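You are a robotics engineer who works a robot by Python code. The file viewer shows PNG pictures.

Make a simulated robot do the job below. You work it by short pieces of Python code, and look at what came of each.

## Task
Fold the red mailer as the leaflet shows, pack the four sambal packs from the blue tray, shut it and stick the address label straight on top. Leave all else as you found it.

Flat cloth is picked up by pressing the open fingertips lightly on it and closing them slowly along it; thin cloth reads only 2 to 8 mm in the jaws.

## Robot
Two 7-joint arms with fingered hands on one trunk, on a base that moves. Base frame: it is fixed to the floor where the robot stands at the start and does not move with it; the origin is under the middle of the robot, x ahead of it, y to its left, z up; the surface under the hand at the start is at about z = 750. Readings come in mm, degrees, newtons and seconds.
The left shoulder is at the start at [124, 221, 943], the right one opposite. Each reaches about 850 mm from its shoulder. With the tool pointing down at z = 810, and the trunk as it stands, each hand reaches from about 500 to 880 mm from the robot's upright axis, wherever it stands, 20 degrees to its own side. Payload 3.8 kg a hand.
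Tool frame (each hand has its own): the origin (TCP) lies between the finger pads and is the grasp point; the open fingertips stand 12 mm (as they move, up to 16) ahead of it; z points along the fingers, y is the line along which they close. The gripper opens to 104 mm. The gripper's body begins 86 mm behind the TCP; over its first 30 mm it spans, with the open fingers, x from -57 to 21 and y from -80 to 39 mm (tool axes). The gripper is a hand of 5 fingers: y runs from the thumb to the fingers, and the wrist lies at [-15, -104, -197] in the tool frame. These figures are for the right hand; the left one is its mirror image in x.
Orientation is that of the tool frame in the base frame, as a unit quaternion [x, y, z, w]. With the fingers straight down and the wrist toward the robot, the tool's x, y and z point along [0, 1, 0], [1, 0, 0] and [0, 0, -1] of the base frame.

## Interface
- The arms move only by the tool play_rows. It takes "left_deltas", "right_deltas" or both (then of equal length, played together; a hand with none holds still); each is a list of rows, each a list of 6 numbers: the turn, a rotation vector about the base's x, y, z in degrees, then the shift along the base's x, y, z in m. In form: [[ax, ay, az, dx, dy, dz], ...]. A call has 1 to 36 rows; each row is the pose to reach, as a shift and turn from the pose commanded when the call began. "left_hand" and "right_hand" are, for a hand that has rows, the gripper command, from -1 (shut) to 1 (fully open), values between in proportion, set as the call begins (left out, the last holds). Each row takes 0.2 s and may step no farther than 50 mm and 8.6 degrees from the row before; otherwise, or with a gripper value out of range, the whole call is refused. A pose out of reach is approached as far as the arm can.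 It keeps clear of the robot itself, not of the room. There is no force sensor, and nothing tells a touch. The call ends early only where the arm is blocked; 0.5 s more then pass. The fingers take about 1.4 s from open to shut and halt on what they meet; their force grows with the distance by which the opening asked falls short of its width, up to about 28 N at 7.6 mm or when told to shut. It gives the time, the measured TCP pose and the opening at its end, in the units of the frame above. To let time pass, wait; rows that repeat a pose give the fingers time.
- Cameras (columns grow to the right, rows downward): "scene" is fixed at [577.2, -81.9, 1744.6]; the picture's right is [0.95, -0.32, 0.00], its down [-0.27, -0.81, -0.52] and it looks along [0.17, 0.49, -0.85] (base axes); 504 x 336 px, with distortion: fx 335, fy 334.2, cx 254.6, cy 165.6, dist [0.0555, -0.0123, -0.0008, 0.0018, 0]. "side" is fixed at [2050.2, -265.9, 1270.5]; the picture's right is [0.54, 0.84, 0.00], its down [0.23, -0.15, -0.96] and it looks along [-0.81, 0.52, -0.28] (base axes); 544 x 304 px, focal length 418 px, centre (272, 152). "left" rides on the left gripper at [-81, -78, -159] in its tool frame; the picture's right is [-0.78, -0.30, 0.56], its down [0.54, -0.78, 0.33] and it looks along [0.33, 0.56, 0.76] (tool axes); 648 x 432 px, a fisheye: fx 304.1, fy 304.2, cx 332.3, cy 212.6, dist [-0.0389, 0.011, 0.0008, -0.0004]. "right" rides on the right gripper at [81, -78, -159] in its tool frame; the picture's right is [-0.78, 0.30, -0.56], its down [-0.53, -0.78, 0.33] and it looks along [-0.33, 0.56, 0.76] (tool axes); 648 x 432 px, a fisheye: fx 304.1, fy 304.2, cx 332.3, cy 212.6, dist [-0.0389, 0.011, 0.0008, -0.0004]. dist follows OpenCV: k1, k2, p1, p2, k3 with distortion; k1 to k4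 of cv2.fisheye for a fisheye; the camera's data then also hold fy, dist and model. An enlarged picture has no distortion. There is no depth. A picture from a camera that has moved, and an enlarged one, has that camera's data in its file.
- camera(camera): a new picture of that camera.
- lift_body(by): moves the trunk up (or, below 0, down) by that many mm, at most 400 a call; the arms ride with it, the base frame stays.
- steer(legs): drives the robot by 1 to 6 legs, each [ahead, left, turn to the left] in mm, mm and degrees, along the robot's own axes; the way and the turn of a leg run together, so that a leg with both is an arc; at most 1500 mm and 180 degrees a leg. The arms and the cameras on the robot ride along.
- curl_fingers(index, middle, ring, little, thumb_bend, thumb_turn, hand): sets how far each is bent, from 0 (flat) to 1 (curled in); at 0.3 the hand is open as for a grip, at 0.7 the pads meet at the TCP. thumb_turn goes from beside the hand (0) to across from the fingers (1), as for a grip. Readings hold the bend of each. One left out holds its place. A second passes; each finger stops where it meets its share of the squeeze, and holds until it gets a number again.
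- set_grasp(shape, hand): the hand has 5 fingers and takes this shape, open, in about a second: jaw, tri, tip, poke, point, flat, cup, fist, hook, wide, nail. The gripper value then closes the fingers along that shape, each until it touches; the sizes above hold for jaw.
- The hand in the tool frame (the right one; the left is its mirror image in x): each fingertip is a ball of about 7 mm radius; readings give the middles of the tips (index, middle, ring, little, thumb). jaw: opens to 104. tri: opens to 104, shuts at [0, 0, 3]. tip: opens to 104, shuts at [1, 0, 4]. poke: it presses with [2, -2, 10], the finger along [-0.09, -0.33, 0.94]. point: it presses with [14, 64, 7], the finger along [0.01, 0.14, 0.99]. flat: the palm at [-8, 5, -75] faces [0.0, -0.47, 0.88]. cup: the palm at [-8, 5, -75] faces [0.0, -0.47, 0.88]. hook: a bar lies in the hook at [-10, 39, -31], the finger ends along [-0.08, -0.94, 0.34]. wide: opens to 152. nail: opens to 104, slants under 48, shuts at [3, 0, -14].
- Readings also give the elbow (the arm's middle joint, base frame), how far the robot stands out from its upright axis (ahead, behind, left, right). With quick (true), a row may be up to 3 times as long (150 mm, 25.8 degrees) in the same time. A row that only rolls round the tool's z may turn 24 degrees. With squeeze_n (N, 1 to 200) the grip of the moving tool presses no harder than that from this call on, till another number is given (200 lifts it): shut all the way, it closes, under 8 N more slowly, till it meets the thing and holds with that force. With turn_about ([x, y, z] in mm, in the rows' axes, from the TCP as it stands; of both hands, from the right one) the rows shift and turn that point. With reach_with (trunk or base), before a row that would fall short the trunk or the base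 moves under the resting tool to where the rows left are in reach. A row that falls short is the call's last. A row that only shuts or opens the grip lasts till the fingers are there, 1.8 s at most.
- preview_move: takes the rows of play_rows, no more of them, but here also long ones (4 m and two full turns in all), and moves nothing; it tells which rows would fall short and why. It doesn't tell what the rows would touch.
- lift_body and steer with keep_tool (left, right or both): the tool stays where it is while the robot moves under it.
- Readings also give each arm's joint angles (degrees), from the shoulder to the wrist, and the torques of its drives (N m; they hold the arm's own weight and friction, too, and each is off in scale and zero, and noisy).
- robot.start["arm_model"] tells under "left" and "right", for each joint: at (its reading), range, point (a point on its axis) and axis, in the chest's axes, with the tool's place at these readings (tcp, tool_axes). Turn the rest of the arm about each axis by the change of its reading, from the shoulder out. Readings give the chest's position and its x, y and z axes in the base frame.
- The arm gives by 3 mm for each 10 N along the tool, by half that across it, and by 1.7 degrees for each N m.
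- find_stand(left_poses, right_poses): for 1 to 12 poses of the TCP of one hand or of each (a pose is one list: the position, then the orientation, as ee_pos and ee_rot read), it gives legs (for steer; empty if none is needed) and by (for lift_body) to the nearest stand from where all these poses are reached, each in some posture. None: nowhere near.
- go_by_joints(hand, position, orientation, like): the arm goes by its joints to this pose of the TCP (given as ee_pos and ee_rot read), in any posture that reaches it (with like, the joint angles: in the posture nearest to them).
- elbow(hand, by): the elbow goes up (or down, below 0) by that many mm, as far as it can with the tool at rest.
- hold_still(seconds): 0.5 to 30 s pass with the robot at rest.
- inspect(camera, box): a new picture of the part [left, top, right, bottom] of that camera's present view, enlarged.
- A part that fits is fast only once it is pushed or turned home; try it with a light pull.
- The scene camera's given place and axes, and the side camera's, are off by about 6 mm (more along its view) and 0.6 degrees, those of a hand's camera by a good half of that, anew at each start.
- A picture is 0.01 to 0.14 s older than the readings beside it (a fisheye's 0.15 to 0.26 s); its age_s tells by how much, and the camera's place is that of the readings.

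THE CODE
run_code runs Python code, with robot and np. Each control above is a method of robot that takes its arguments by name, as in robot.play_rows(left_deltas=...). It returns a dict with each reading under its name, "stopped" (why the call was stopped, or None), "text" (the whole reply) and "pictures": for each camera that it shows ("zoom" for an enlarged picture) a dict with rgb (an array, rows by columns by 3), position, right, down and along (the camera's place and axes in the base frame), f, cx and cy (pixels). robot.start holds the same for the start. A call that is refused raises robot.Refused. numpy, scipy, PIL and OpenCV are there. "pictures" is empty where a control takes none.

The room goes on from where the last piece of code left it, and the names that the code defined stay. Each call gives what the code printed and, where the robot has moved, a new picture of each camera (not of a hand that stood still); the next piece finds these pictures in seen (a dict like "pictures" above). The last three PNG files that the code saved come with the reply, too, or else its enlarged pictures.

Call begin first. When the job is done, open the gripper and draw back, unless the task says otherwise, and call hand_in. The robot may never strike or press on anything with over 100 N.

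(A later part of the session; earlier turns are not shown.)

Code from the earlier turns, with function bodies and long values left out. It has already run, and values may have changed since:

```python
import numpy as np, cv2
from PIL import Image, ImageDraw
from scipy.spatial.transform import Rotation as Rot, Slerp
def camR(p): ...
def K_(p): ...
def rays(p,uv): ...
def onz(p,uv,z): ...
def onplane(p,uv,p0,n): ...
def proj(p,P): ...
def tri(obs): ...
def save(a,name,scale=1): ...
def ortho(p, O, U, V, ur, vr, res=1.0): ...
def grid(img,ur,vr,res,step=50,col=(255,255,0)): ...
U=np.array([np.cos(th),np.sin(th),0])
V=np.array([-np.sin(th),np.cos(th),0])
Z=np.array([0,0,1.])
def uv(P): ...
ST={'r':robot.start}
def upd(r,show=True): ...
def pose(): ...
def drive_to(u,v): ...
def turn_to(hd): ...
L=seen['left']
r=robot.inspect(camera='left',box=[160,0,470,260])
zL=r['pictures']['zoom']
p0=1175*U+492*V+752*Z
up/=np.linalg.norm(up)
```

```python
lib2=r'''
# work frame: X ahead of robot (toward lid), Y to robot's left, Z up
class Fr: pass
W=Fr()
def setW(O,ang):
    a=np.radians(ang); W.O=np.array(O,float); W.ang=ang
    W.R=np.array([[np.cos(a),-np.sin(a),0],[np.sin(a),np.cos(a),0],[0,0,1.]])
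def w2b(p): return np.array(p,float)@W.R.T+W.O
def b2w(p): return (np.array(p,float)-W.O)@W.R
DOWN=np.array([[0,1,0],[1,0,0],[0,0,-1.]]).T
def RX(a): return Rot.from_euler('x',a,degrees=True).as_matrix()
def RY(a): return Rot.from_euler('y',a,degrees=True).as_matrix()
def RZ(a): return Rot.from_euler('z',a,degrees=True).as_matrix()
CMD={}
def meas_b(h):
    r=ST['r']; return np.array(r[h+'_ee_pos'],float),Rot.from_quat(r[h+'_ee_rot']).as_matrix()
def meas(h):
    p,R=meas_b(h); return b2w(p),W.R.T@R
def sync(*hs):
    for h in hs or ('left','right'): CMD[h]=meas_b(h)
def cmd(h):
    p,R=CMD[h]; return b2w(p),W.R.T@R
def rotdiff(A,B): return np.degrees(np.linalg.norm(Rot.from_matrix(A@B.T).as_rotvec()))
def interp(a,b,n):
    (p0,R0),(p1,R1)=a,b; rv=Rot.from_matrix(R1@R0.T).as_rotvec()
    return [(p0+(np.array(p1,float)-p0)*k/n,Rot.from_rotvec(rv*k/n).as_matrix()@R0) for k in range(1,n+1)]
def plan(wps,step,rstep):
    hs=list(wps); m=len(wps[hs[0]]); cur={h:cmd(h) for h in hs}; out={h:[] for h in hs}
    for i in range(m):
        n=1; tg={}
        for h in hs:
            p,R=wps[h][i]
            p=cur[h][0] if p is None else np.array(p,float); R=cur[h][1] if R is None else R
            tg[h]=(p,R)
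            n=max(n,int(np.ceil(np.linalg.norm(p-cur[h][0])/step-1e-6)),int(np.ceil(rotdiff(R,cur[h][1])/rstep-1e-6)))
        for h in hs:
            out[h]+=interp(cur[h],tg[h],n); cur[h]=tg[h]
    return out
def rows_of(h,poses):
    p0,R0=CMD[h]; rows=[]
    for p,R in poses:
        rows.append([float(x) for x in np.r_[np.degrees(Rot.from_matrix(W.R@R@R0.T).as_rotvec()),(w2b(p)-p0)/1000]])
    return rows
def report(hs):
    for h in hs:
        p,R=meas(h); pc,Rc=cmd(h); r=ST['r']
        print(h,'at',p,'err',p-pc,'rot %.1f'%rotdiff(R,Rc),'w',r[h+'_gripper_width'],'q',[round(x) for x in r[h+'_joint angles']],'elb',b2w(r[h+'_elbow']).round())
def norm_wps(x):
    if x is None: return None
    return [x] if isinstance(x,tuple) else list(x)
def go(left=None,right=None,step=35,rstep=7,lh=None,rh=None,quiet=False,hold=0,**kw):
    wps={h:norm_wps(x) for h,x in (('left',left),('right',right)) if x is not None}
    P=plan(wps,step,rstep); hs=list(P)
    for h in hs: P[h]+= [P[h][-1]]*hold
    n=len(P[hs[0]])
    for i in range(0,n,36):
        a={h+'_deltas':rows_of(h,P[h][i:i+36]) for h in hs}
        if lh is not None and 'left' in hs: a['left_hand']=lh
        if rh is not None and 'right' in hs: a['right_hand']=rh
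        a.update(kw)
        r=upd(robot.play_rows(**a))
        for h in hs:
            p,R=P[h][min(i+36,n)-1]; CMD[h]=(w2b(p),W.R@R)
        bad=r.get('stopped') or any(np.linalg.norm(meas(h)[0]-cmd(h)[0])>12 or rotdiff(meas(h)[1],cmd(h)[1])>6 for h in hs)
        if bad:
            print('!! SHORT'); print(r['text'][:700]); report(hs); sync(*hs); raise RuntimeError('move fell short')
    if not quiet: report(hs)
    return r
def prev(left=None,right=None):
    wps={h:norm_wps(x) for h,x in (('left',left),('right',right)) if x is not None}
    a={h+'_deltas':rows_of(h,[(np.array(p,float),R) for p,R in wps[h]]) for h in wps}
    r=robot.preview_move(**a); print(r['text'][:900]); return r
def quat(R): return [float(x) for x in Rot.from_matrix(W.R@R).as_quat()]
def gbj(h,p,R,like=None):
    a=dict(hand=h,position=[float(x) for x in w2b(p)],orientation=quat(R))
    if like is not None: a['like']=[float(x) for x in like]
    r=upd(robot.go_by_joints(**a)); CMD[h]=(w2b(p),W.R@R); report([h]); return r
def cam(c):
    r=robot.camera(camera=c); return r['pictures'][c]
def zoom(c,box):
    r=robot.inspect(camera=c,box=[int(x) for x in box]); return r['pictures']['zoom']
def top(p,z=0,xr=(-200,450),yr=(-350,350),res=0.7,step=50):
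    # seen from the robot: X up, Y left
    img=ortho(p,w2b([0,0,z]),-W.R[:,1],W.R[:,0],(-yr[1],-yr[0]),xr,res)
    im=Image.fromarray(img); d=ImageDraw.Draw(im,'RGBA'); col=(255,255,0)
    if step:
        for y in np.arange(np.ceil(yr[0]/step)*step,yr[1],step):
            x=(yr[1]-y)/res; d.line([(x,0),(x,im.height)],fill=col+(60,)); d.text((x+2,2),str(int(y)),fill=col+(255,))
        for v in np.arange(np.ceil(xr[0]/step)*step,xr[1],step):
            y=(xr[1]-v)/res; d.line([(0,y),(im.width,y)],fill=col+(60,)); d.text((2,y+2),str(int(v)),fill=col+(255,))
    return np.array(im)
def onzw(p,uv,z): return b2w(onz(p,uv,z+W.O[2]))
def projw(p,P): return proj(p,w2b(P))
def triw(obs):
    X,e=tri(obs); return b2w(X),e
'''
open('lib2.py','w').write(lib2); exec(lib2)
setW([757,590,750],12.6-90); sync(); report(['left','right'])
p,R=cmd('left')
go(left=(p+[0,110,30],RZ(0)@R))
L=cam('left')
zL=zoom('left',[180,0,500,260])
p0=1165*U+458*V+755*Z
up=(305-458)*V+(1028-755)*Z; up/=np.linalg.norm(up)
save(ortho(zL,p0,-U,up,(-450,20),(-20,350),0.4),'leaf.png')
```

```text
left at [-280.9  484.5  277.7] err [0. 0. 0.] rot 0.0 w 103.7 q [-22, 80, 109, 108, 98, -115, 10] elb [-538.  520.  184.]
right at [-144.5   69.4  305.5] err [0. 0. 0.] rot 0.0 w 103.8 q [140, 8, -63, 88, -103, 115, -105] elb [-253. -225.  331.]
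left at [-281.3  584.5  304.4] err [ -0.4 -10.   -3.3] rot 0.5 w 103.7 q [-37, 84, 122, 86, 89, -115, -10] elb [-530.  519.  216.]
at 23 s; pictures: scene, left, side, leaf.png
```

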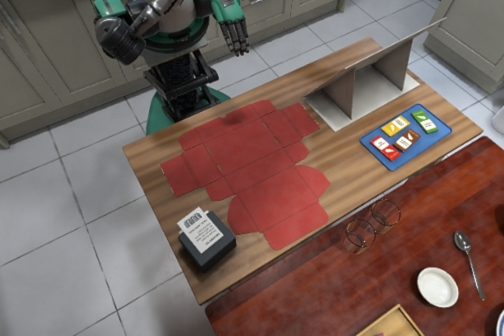

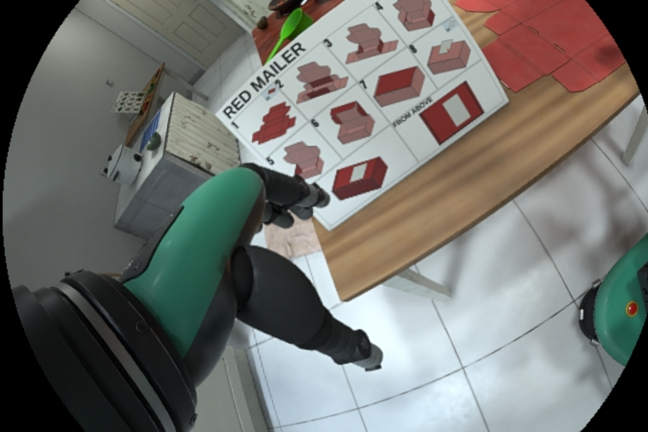

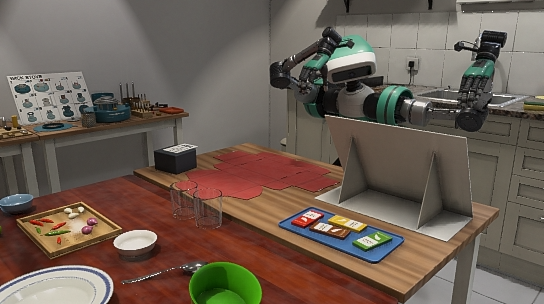

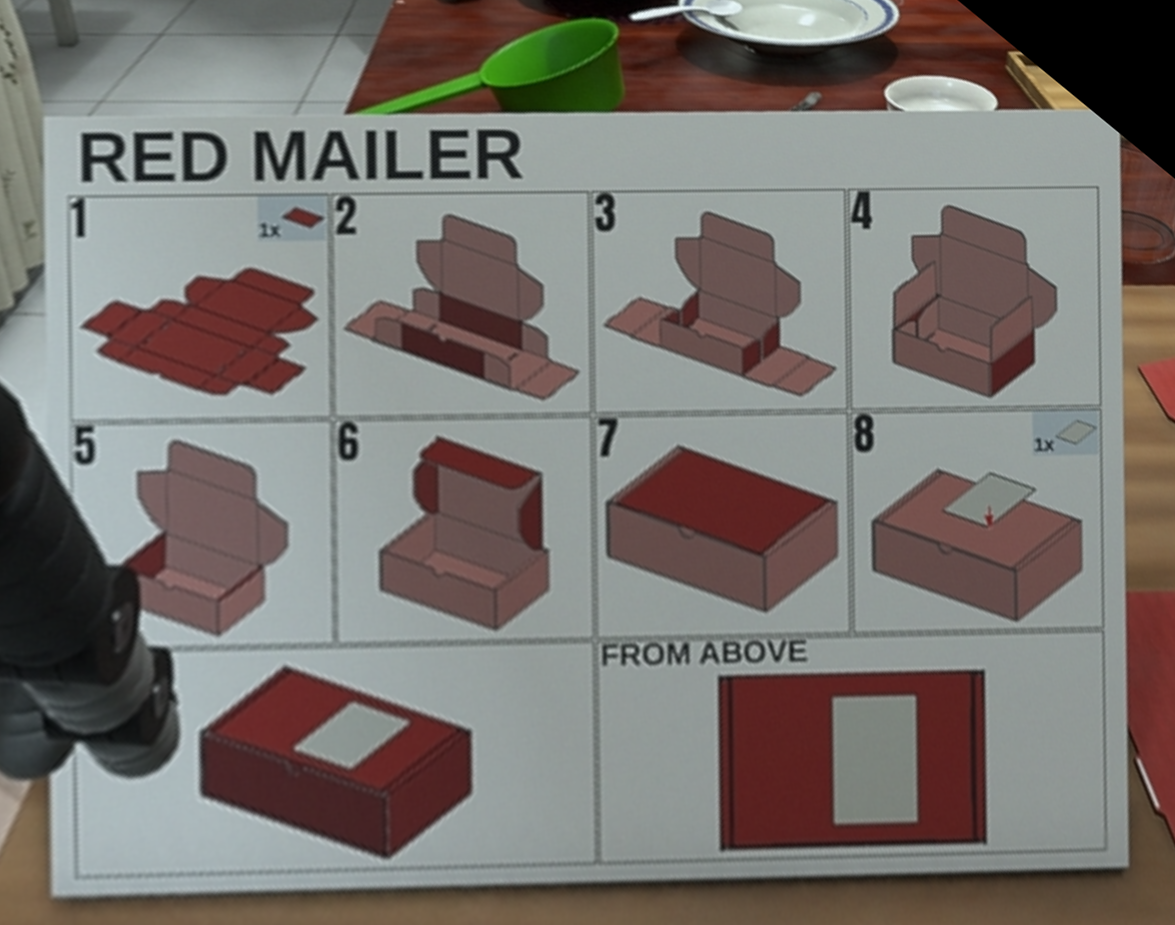

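```python
lib3=r'''
from scipy.optimize import least_squares
AM=robot.start['arm_model']
def chest():
    r=ST['r']; return np.array(r['chest position'],float),np.array(r['chest axes'],float).T
def _rot(a,t):
    K=np.array([[0,-a[2],a[1]],[a[2],0,-a[0]],[-a[1],a[0],0]]); return np.eye(3)+np.sin(t)*K+(1-np.cos(t))*K@K
AMa={h:dict(at=np.array(AM[h]['at']),pt=np.array(AM[h]['point']),ax=np.array([np.array(a)/np.linalg.norm(a) for a in AM[h]['axis']]),tcp=np.array(AM[h]['tcp']),T=np.array(AM[h]['tool_axes']).T,rng=np.array(AM[h]['range'])) for h in ('left','right')}
def fk(h,q,ch=None,full=False):
    m=AMa[h]; cp,cR=ch or chest()
    R=W.R.T@cR; t=b2w(cp); pts=[]; axs=[]
    for i in range(7):
        pts.append(R@m['pt'][i]+t); axs.append(R@m['ax'][i])
        Ri=_rot(m['ax'][i],np.radians(q[i]-m['at'][i]))
        t=t+R@(m['pt'][i]-Ri@m['pt'][i]); R=R@Ri
    p=R@m['tcp']+t; T=R@m['T']
    return (p,T,np.array(pts),np.array(axs)) if full else (p,T)
def ik(h,p,R,q0,ch=None,marg=2,iters=60,center=0.0):
    m=AMa[h]; lo=m['rng'][:,0]+marg; hi=m['rng'][:,1]-marg; q=np.clip(np.array(q0,float),lo,hi); ch=ch or chest()
    for it in range(iters):
        pp,RR,pts,axs=fk(h,q,ch,True)
        e=np.r_[(np.array(p)-pp)/200,Rot.from_matrix(R@RR.T).as_rotvec()]
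        if np.linalg.norm(e)<1e-3 and (center==0 or it>25): break
        J=np.vstack([np.cross(axs,pp-pts).T/200,axs.T]); w=np.ones(7)
        for k in range(3):
            Jw=J*w; Pi=Jw.T@np.linalg.inv(Jw@Jw.T+1e-3*np.eye(6)); dq=Pi@e
            if center:
                s=(q-(lo+hi)/2)/((hi-lo)/2); g=-center*s**3*w; dq=dq+(np.eye(7)-Pi@Jw)@g*w
            bad=((q<=lo+1e-6)&(dq<0))|((q>=hi-1e-6)&(dq>0))
            if not bad.any(): break
            w[bad]=0
        n=np.abs(dq).max()
        if n>0.35: dq*=0.35/n
        q=np.clip(q+np.degrees(dq),lo,hi)
    pp,RR,pts,axs=fk(h,q,ch,True)
    return q,np.linalg.norm(np.array(p)-pp),rotdiff(R,RR),pts
def margin(h,q):
    m=AMa[h]; return float(np.minimum(q-m['rng'][:,0],m['rng'][:,1]-q).min())
def iks(h,p,R,ch=None,n=12,seed=0):
    rs=np.random.RandomState(seed); m=AMa[h]; out=[]
    for k in range(n):
        q0=ST['r'][h+'_joint angles'] if k==0 else m['rng'][:,0]+(m['rng'][:,1]-m['rng'][:,0])*(0.15+0.7*rs.rand(7))
        q,ep,er,pts=ik(h,p,R,q0,ch,center=0.3)
        if ep<3 and er<1.5 and not any(np.abs(q-o[1]).max()<25 for o in out): out.append((margin(h,q),q,pts))
    out.sort(key=lambda o:-o[0]); return out
def showik(h,p,R,ch=None,n=12,k=3):
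    o=iks(h,p,R,ch,n)
    if not o: print(h,'none')
    for mg,q,pts in o[:k]: print(h,'marg %.0f'%mg,q.round(),'elb',pts[3].round(),'wr',pts[5].round())
    return o
'''
open('lib3.py','w').write(lib3); exec(lib3)
for h in ('left','right'):
    p,R=fk(h,ST['r'][h+'_joint angles']); print(h,p-meas(h)[0],rotdiff(R,meas(h)[1]))
print('chest',b2w(chest()[0]), ST['r']['trunk travel left (down, up)'])
import time; t=time.time()
for pitch in (0,20,40,60):
    print('pitch',pitch)
    showik('right',[0,-150,30],RY(-pitch)@DOWN,k=2)
print(time.time()-t)
save(top(seen['scene'],z=5,xr=(-250,450),yr=(-400,400),res=0.8),'o.png')
```

```text
left [0.1 0.7 0.2] 0.16001582785361687
right [ 0.5  0.1 -0.2] 0.12513422633127266
chest [-553.3    5.5  220.8] [-55.0, 401.0]
pitch 0
right marg 37 [ 113.   51.  -87.  107. -120.   73. -119.] elb [-309. -423.  209.] wr [-104. -165.  227.]
right marg 30 [ 90.  46. -60. 107.  49. -85.  52.] elb [-306. -408.  135.] wr [-104. -165.  227.]
pitch 20
right marg 22 [ 66.  45. -42. 122.  21. -79.  52.] elb [-351. -409.   60.] wr [-166. -165.  180.]
right marg 22 [ 47.  18. -18. 122.   4. -85.  24.] elb [-375. -295.  -39.] wr [-166. -165.  180.]
pitch 40
right marg 16 [ 59.  53. -50. 128.  -7. -65.  70.] elb [-387. -435.   59.] wr [-207. -165.  114.]
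right marg 16 [ 35.  27. -22. 128. -11. -61.  38.] elb [-435. -338.  -49.] wr [-207. -165.  114.]
pitch 60
right marg 19 [ 60.  56. -65. 125. -43. -63.  96.] elb [-396. -444.   66.] wr [-223. -165.   38.]
right marg 19 [ 17.   6. -12. 125. -32. -25.  34.] elb [-518. -242.  -87.] wr [-223. -165.   38.]
0.8098554611206055
at 23 s; pictures: o.png
```

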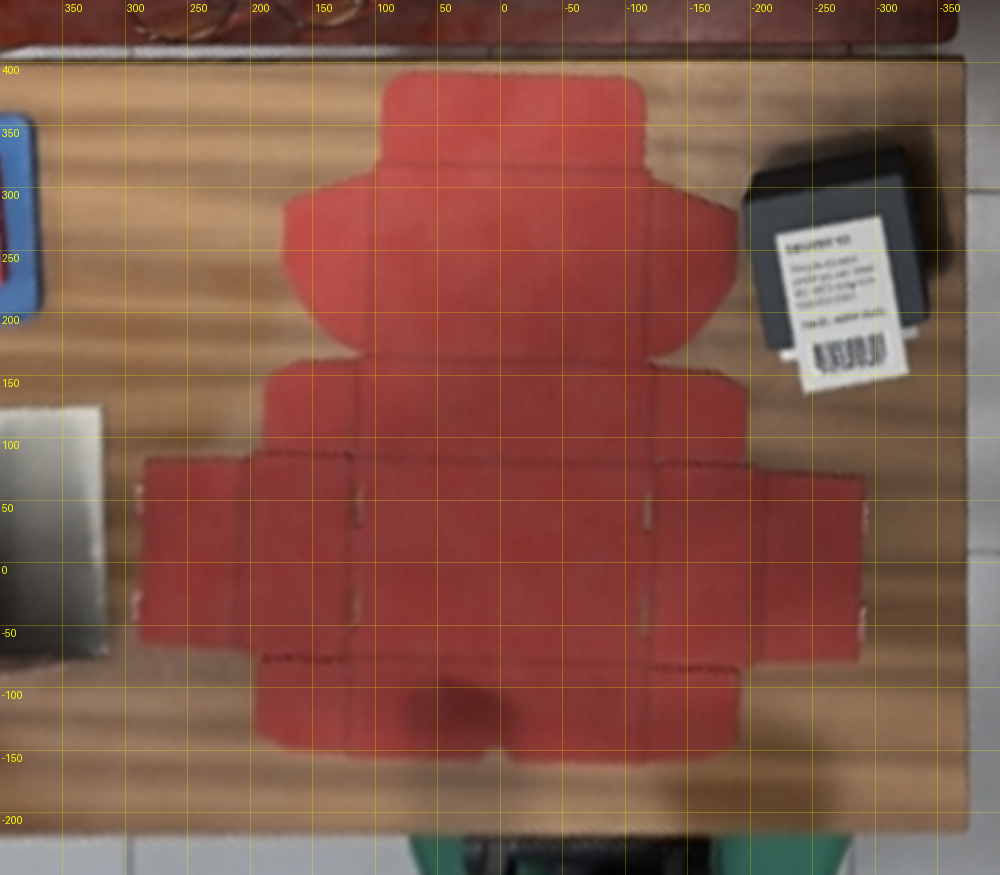

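```python
for by in (100,100):
    r=upd(robot.lift_body(by=by)); sync(); report(['left','right'])
    cp,cR=chest(); print('chest',b2w(cp),np.degrees(np.arcsin(-cR[2,0])),r['trunk travel left (down, up)'],r['stands out'])
for h,s in (('right',-1),('left',1)):
  for pitch in (0,30,60):
    print('pitch',pitch)
    showik(h,[0,s*150,30],RY(-pitch)@DOWN,k=3)
```

```text
left at [-281.6  584.3  400.7] err [0. 0. 0.] rot 0.0 w 103.7 q [8, 84, 64, 86, 84, -112, -10] elb [-554.  517.  327.]
right at [-143.8   69.1  404. ] err [0. 0. 0.] rot 0.0 w 103.8 q [131, 11, -75, 85, -100, 102, -108] elb [-310. -242.  476.]
chest [-602.7    4.7  338.8] 12.709032994395438 [-164.0, 292.0] [569.0, 375.0, 641.0, 334.0]
left at [-279.2  583.5  502.1] err [0. 0. 0.] rot 0.0 w 103.7 q [26, 85, 35, 83, 84, -107, -9] elb [-577.  520.  441.]
right at [-142.7   69.4  504.8] err [0. 0. 0.] rot 0.0 w 103.8 q [125, 10, -80, 80, -99, 97, -112] elb [-347. -237.  585.]
chest [-637.3    4.5  441.7] 5.721895411224891 [-264.0, 192.0] [570.0, 375.0, 642.0, 334.0]
pitch 0
right marg 55 [ 67.  32. -81.  71.  39. -50.  54.] elb [-364. -347.  316.] wr [-104. -165.  227.]
right marg 42 [ 43.  19. -38.  71.  18. -61.  31.] elb [-407. -296.  230.] wr [-104. -165.  227.]
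right marg 32 [  81.   32. -103.   71. -132.   43. -116.] elb [-344. -345.  363.] wr [-104. -165.  227.]
pitch 30
right marg 58 [ 43.  35. -64.  83. -21. -42.  84.] elb [-435. -363.  243.] wr [-189. -165.  149.]
right marg 29 [ 18.   6. -14.  83. -18. -30.  29.] elb [-510. -238.  159.] wr [-189. -165.  149.]
pitch 60
right marg 39 [ 29.  25. -55.  67. -91. -46. 133.] elb [-471. -317.  193.] wr [-223. -165.   38.]
right marg 21 [ 13.  -2.  -6.  67.  15.  23. -16.] elb [-530. -201.  153.] wr [-223. -165.   38.]
right marg 2 [  16.  -21.   22.   67.  132.  -28. -158.] elb [-521. -122.  171.] wr [-223. -165.   38.]
pitch 0
left marg 54 [ 68.  31. -82.  71.  39. -51.  55.] elb [-362.  350.  317.] wr [-104.  165.  227.]
left marg 46 [ 48.  23. -48.  71.  22. -59.  37.] elb [-395.  318.  247.] wr [-104.  165.  227.]
left marg 32 [  81.   30. -104.   71. -132.   44. -115.] elb [-342.  348.  363.] wr [-104.  165.  227.]
pitch 30
left marg 57 [ 43.  34. -65.  83. -21. -43.  84.] elb [-432.  367.  241.] wr [-189.  165.  149.]
left marg 39 [ 22.  16. -28.  83. -22. -34.  49.] elb [-492.  292.  173.] wr [-189.  165.  149.]
pitch 60
left marg 40 [ 30.  24. -56.  67. -91. -46. 132.] elb [-470.  320.  191.] wr [-223.  165.   38.]
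left marg 24 [ 14.   1. -12.  66.  30.  25. -26.] elb [-526.  224.  153.] wr [-223.  165.   38.]
left marg 2 [  16.  -21.   20.   67.  136.  -28. -161.] elb [-523.  130.  171.] wr [-223.  165.   38.]
at 26 s; pictures: scene, right, left, side
```

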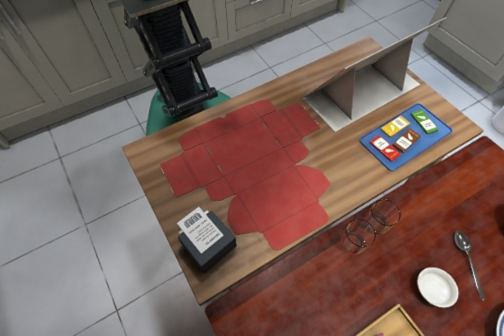

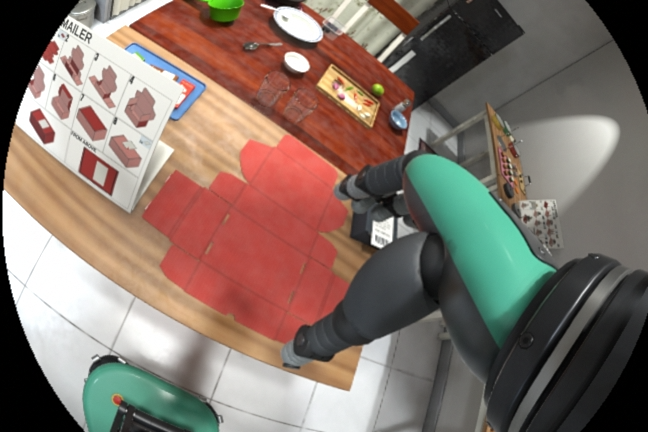

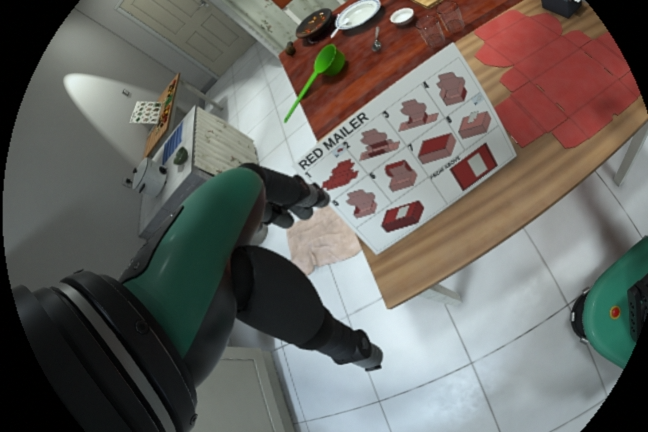

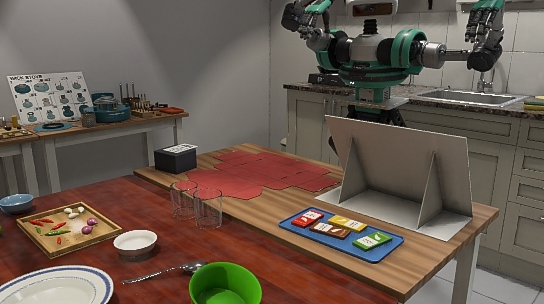

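```python
o=showik('right',[-130,-200,450],RY(-20)@DOWN,k=4)
o=showik('left',[-130,200,450],RY(-20)@DOWN,k=4)
```

```text
right marg 20 [ 92.  63. -56. 124.  58. -86.  55.] elb [-443. -466.  446.] wr [-296. -215.  600.]
right marg 20 [ 109.   67.  -74.  124. -118.   79. -122.] elb [-461. -473.  480.] wr [-296. -215.  600.]
right marg 20 [  -6.  127.   33.  124. -102.   51. -111.] elb [-536. -440.  619.] wr [-296. -215.  600.]
right marg 2 [ 57. -21.   8. 125. 158. 113. 160.] elb [-366. -116.  289.] wr [-296. -213.  595.]
left marg 20 [-13. 124.  43. 124.  75. -56.  69.] elb [-519.  457.  601.] wr [-296.  215.  600.]
left marg 20 [ 94.  62. -57. 124.  58. -86.  56.] elb [-437.  471.  448.] wr [-296.  215.  600.]
left marg 20 [ 111.   65.  -76.  124. -118.   80. -120.] elb [-456.  478.  484.] wr [-296.  215.  600.]
left marg 19 [  -7.  128.   35.  124. -102.   51. -109.] elb [-531.  444.  622.] wr [-296.  215.  600.]
at 26 s; pictures: none, as the robot has not moved
```

```python
gbj('right',[-70,-230,400],RY(-20)@DOWN,like=[85,55,-60,110,45,-75,55])
go(left=[([-200,420,480],RY(-10)@DOWN),([-70,230,400],RY(-20)@DOWN)])
print(ST['r']['trunk travel left (down, up)'],b2w(chest()[0]))
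```

```text
right at [ -69.5 -229.3  399. ] err [ 0.5  0.7 -1. ] rot 0.4 w 103.9 q [82, 63, -55, 116, 51, -75, 49] elb [-440. -466.  416.]
left at [-74.4 229.2 399.7] err [-4.4 -0.8 -0.3] rot 0.5 w 103.7 q [-16, 132, 29, 117, 68, -41, 75] elb [-500.  434.  622.]
[-264.0, 192.0] [-638.2    5.5  444.9]
at 34 s; pictures: scene, right, left, side
```

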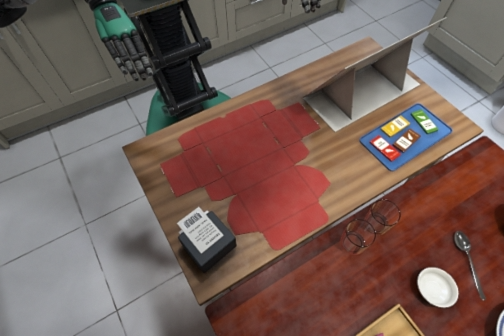

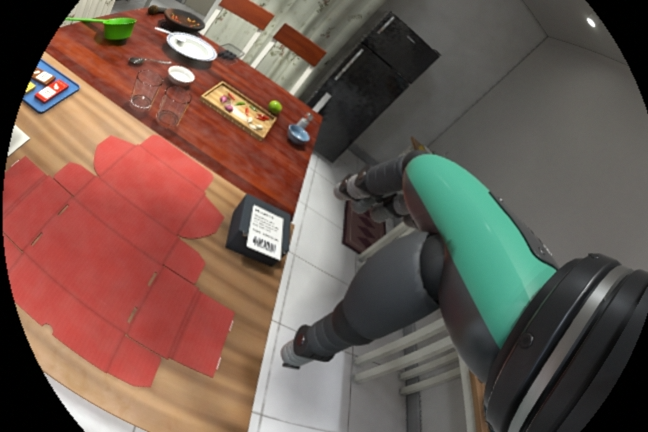

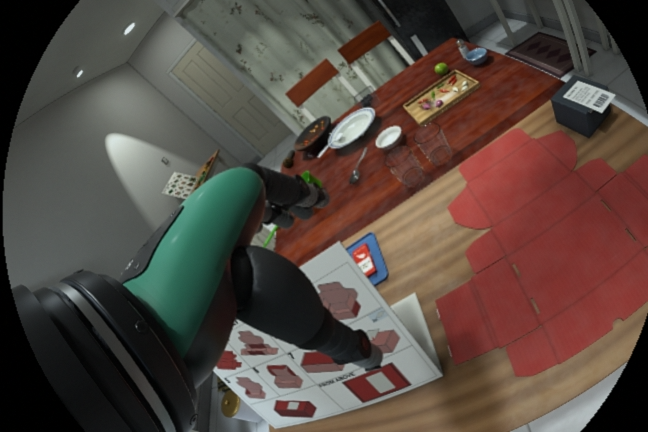

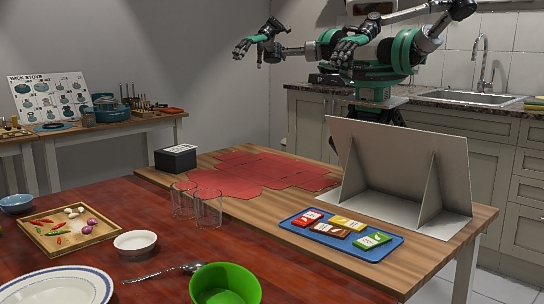

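```python
gbj('left',[-70,230,400],RY(-20)@DOWN,like=[82,63,-55,116,51,-75,49])
go(left=([-30,150,170],RZ(-25)@RY(-5)@DOWN),right=([-30,-150,170],RZ(25)@RY(-5)@DOWN))
A={c:cam(c) for c in ('left','right')}
save(np.hstack([top(A[c],z=3,xr=(-250,420),yr=(-330,330),res=0.8) for c in ('left','right')]),'o.png')
```

```text
left at [-70.1 230.5 400.2] err [-0.1  0.5  0.2] rot 0.3 w 103.7 q [81, 61, -54, 116, 50, -76, 49] elb [-438.  470.  415.]
left at [-32.3 149.2 173. ] err [-2.3 -0.8  3. ] rot 0.4 w 103.7 q [68, 46, -66, 94, 57, -55, 22] elb [-393.  417.  345.]
right at [ -27.2 -153.3  168.5] err [ 2.8 -3.3 -1.5] rot 0.2 w 103.9 q [68, 47, -67, 92, 58, -53, 20] elb [-397. -411.  348.]
at 40 s; pictures: scene, right, left, side, o.png
```

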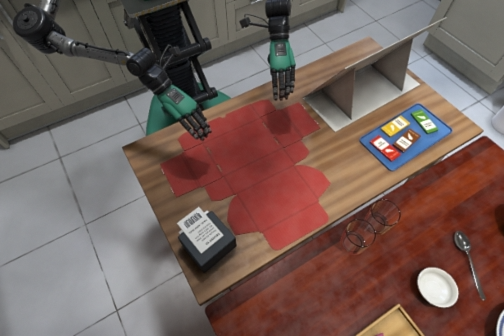

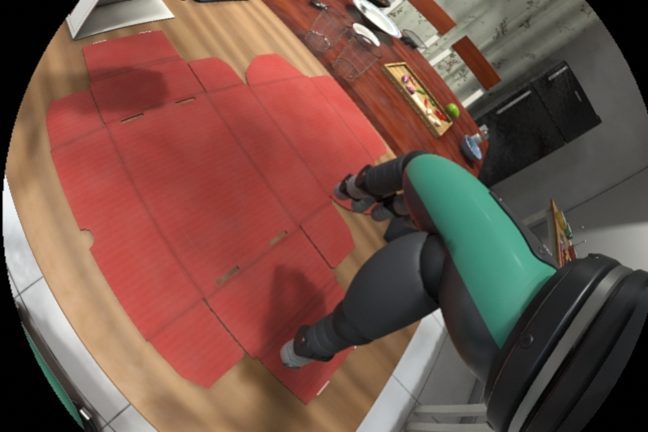

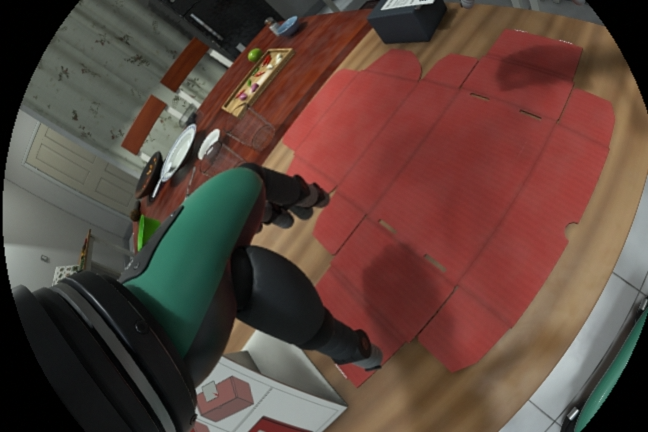

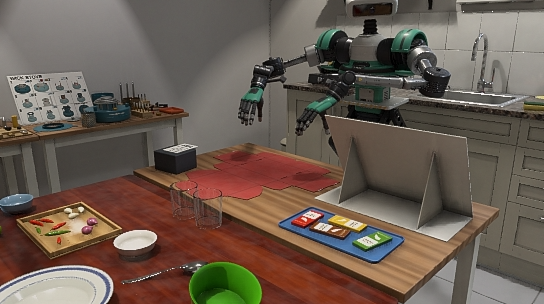

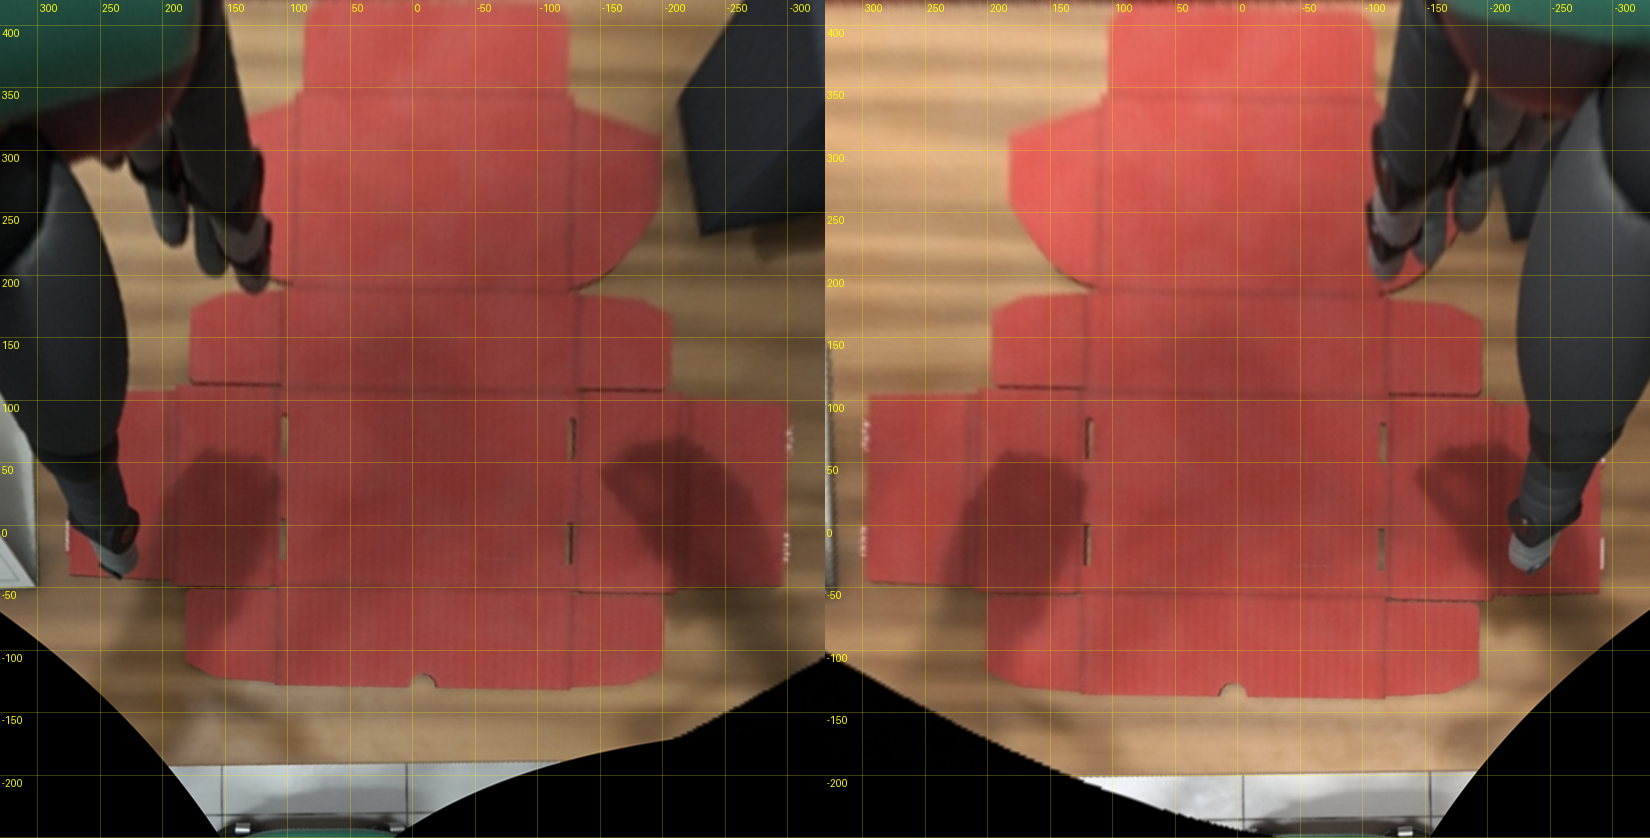

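```python
CAL=[]
def snapcal(hs=('left','right')):
    upd(robot.hold_still(seconds=0.6))
    for h in hs:
        r=robot.camera(camera=h); upd(r); p=r['pictures'][h]
        CAL.append(dict(h=h,pic=p,pose=meas_b(h)))
snapcal(); report(['left','right'])
def mir(p,R):
    M=np.diag([1,-1,1.]); return (M@np.array(p,float), M@R@np.diag([-1,1,1.]))
poses=[([20,-170,90],RZ(45)@RY(0)@DOWN),([60,-190,200],RZ(60)@RY(5)@DOWN),([-60,-130,110],RZ(15)@RY(-25)@DOWN),([0,-130,260],RZ(20)@RY(15)@DOWN),([-20,-140,150],RZ(20)@RX(20)@DOWN)]
for p,R in poses:
    go(right=(p,R),left=mir(p,R),quiet=True); snapcal(); report(['left','right'])
ims=[top(c['pic'],z=2,xr=(-250,420),yr=(-330,330),res=2.0,step=0) for c in CAL]
save(np.vstack([np.hstack(ims[0::2]),np.hstack(ims[1::2])]),'o.png')
```

```text
left at [-32.2 149.5 172.6] err [-2.2 -0.5  2.6] rot 0.3 w 103.7 q [68, 46, -66, 94, 56, -55, 22] elb [-393.  417.  345.]
right at [ -27.5 -153.7  168.9] err [ 2.5 -3.7 -1.1] rot 0.2 w 103.9 q [68, 47, -67, 92, 58, -53, 20] elb [-398. -413.  347.]
left at [ 21.2 167.7  89.6] err [ 1.2 -2.3 -0.4] rot 0.2 w 103.7 q [69, 30, -66, 55, 83, -51, -30] elb [-355.  347.  326.]
right at [  22.  -169.3   90.6] err [2.  0.7 0.6] rot 0.2 w 103.9 q [69, 31, -65, 55, 84, -52, -32] elb [-357. -343.  328.]
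!! SHORT
time_s: 44.0
left_ee_pos: [952.0, 578.7, 943.0]
left_ee_rot: [0.919, -0.392, 0.016, -0.039]
left_gripper_width: 103.7
left_shape: jaw
left_bend: [0.3, 0.3, 0.3, 0.3, 0.3, 0.97]
left_fingertips: [[-5.4, 57.7, 3.0], [10.9, 58.6, 3.9], [28.6, 60.3, -0.2], [43.3, 56.7, -19.1], [-0.2, -59.4, 1.9]]
left_joint angles: [88.7, 9.9, -61.1, 12.5, 89.8, -72.8, -62.5]
left_joint torques: [22.32, 0.45, 1.6, 3.0, 0.54, 0.31, 0.11]
left_elbow: [932.9, 943.7, 1168.5]
left hand out of reach, approached as far as the arm can: row 4 (row 4: the arm is stretched; short by 9.0 mm and 1.0 degrees)
right_ee_pos: [586.0, 495.8, 935.4]
right_ee_rot: [0.816, 0.577, -0.023, -0.032]
right_gripper_width: 103.9
right_shap
left at [ 53.6 187.8 193. ] err [-6.4 -2.2 -7. ] rot 1.2 w 103.7 q [89, 10, -61, 12, 90, -73, -62] elb [-307.  249.  418.]
right at [  54.6 -187.4  185.4] err [ -5.4   2.6 -14.6] rot 2.1 w 103.9 q [88, 11, -60, 12, 90, -72, -63] elb [-309. -246.  413.]
Traceback (most recent call last):
  File "code16", line 13, in <module>
    go(right=(p,R),left=mir(p,R),quiet=True); snapcal(); report(['left','right'])
    ~~^^^^^^^^^^^^^^^^^^^^^^^^^^^^^^^^^^^^^^
RuntimeError: move fell short
at 44 s; pictures: scene, right, left, side
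```

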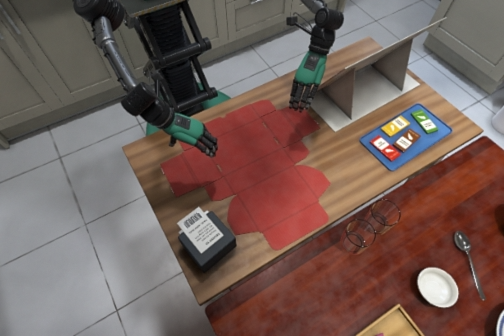

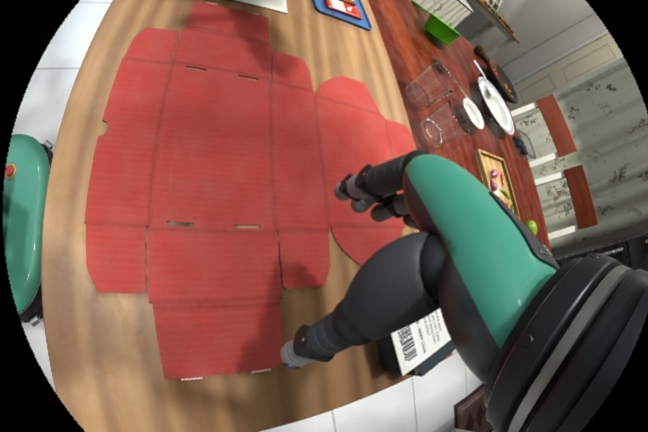

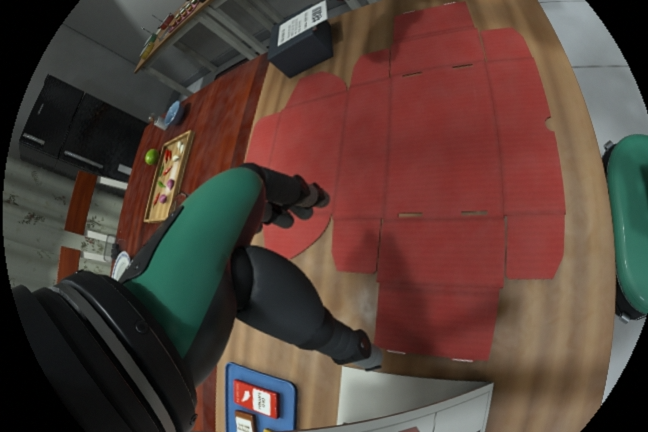

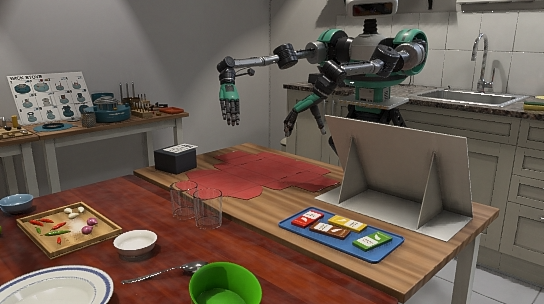

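```python
snapcal()
go(right=([-60,-130,150],RZ(15)@RY(-25)@DOWN),left=mir([-60,-130,150],RZ(15)@RY(-25)@DOWN)); snapcal()
p,R=[-80,-140,250],RZ(20)@RY(10)@DOWN
go(right=(p,R),left=mir(p,R)); snapcal()
p,R=[-80,-140,150],RZ(20)@RX(20)@DOWN
go(right=(p,R),left=mir(p,R)); snapcal()
r=upd(robot.steer(legs=[[110,0,0]])); sync(); print(b2w([*pose()[:2],0]),pose()[2],r['stands out'])
snapcal(); report(['left','right'])
ims=[top(c['pic'],z=2,xr=(-250,420),yr=(-330,330),res=2.4,step=0) for c in CAL]
save(np.vstack([np.hstack(ims[0::2]),np.hstack(ims[1::2])]),'o.png')
```

```text
left at [-59.1 131.8 149.4] err [ 0.9  1.8 -0.6] rot 0.2 w 103.8 q [47, 50, -59, 110, 12, -46, 56] elb [-452.  432.  292.]
right at [ -59.1 -132.   150.2] err [ 0.9 -2.   0.2] rot 0.3 w 103.9 q [45, 52, -58, 111, 13, -44, 56] elb [-456. -428.  294.]
left at [-80.3 141.7 249.9] err [-0.3  1.7 -0.1] rot 0.3 w 103.8 q [74, 40, -59, 95, 62, -84, 27] elb [-369.  395.  367.]
right at [ -80.1 -140.9  250.6] err [-0.1 -0.9  0.6] rot 0.3 w 103.9 q [75, 42, -59, 96, 63, -83, 26] elb [-374. -394.  371.]
left at [-78.7 140.9 148.2] err [ 1.3  0.9 -1.8] rot 0.4 w 103.8 q [55, 48, -54, 95, 70, -54, 22] elb [-425.  429.  312.]
right at [ -80.5 -140.   148.2] err [-0.5 -0.  -1.8] rot 0.3 w 103.9 q [55, 50, -54, 95, 72, -53, 21] elb [-432. -425.  320.]
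[-526.9    5.7 -750. ] -77.2 [643.0, 363.0, 502.0, 509.0]
left at [ 29.9 143.6 148.5] err [-2.1  1.2  0.6] rot 0.1 w 103.8 q [55, 48, -54, 95, 70, -54, 22] elb [-319.  430.  315.]
right at [  28.2 -139.2  147.4] err [-1.7  0.2 -1.4] rot 0.2 w 103.9 q [55, 50, -54, 95, 72, -53, 21] elb [-321. -425.  318.]
at 55 s; pictures: scene, right, left, side, o.png
```

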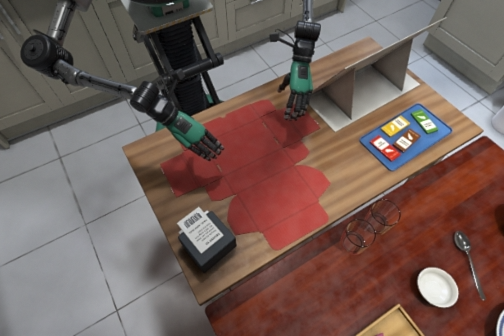

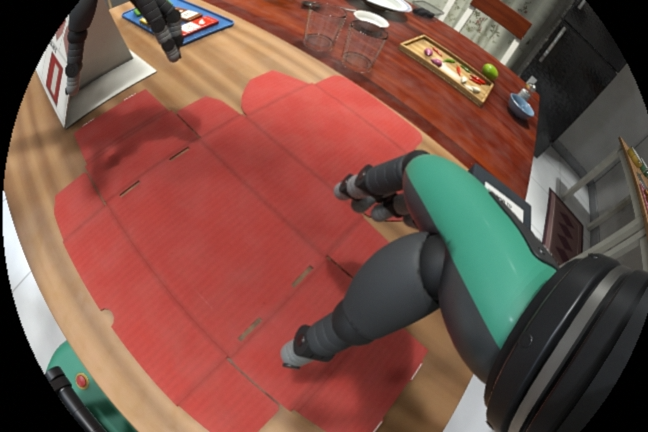

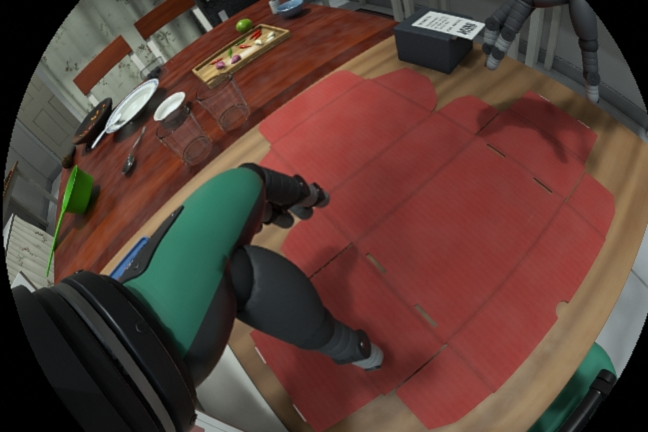

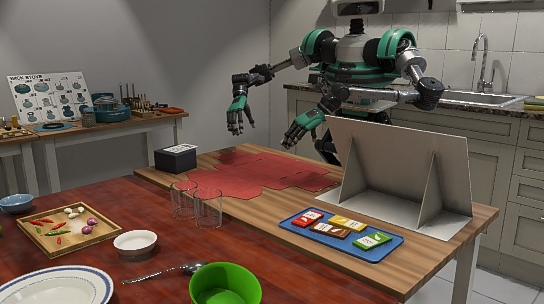

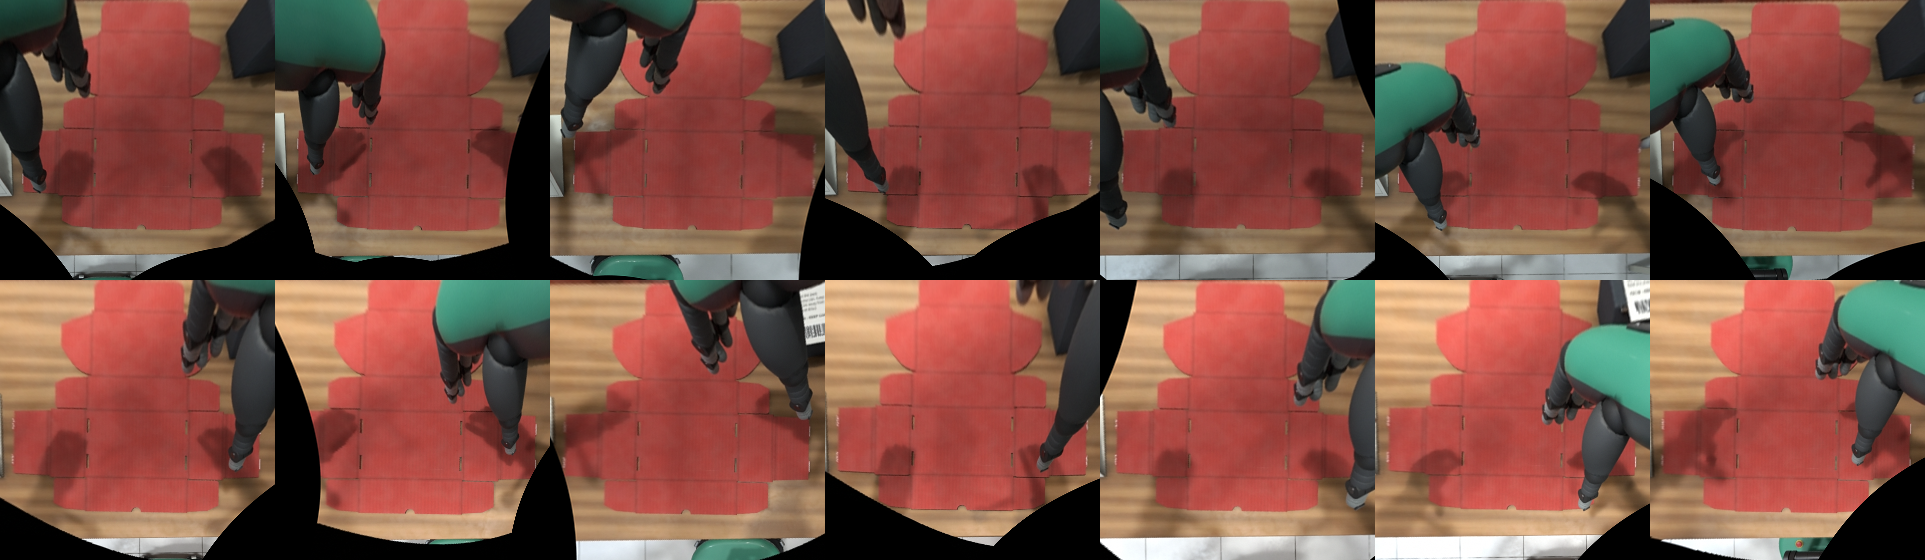

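```python
XR=(-200,440);YR=(-330,330);RES=0.5
def redn(img):
    f=img.astype(np.float32)+1; s=(f[...,0]-f[...,1])/(f[...,0]+f[...,1])
    return np.clip((s-0.2)/0.2,0,1)
def ort(p,z=2): return top(p,z=z,xr=XR,yr=YR,res=RES,step=0)
def px2w(c,r,z=2): return np.array([XR[1]-r*RES,YR[1]-c*RES,z])
O=[ort(c['pic']) for c in CAL]; Rd=[cv2.GaussianBlur(redn(o),(0,0),2) for o in O]
ref=9
cs=cv2.goodFeaturesToTrack(cv2.GaussianBlur(Rd[ref],(0,0),4),60,0.08,40,blockSize=21).reshape(-1,2)
hw=36;sw=44
OBS=[]
vis=O[ref].copy()
for j,(c,r) in enumerate(cs.astype(int)):
    if min(c,r)<hw+sw or r+hw+sw>=Rd[ref].shape[0] or c+hw+sw>=Rd[ref].shape[1]:
        pass
    pad=hw+sw
    T=np.pad(Rd[ref],pad,mode='edge')[r+pad-hw:r+pad+hw+1,c+pad-hw:c+pad+hw+1]
    n=0
    for i in range(len(CAL)):
        S=np.pad(Rd[i],pad,mode='edge')[r:r+2*pad+1,c:c+2*pad+1]
        m=cv2.matchTemplate(S,T,cv2.TM_CCOEFF_NORMED); _,mx,_,l=cv2.minMaxLoc(m)
        if mx>0.93 and 0<l[0]<2*sw and 0<l[1]<2*sw:
            cc,rr=c+l[0]-sw,r+l[1]-sw
            pt=O[i][max(rr-hw,0):rr+hw,max(cc-hw,0):cc+hw].astype(int)
            if (pt[...,0]-pt[...,2]).min()<8 and ((pt[...,0]-pt[...,2])<8).mean()>0.03: continue
            OBS.append((i,j,projw(CAL[i]['pic'],px2w(cc,rr))[0])); n+=1
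    cv2.circle(vis,(int(c),int(r)),6,(0,255,0),2); cv2.putText(vis,f'{j}:{n}',(int(c)+6,int(r)),0,0.7,(255,255,255),2)
save(vis,'o.png',0.7); print(len(OBS))
for h in ('left','right'):
    for c in CAL:
        if c['h']==h:
            p,R=c['pose']; print(h,R.T@(c['pic']['position']-p),(R.T@c['pic']['along'])*100)
```

```text
302
left [ -81.7  -78.3 -156.2] [33.5 55.5 76.2]
left [ -82.6  -78.2 -157.9] [33.8 55.5 76. ]
left [ -80.8  -78.7 -156.6] [33.5 55.6 76.1]
left [ -82.3  -78.8 -156.7] [33.5 55.7 76. ]
left [ -81.6  -77.1 -157.3] [33.4 55.8 76. ]
left [ -81.4  -77.5 -158.3] [33.5 55.4 76.2]
left [ -80.9  -78.8 -158.2] [33.4 55.4 76.2]
right [  83.4  -78.5 -160.3] [-33.5  55.6  76.1]
right [  81.8  -79.4 -158.6] [-33.3  55.5  76.2]
right [  81.1  -78.1 -158.6] [-33.5  55.4  76.2]
right [  81.7  -78.1 -160.4] [-33.4  55.7  76. ]
right [  81.4  -78.9 -157.3] [-33.3  55.6  76.2]
right [  79.5  -78.  -159.7] [-33.4  55.6  76.1]
right [  82.   -77.4 -159.9] [-33.4  55.5  76.2]
at 55 s; pictures: o.png
```

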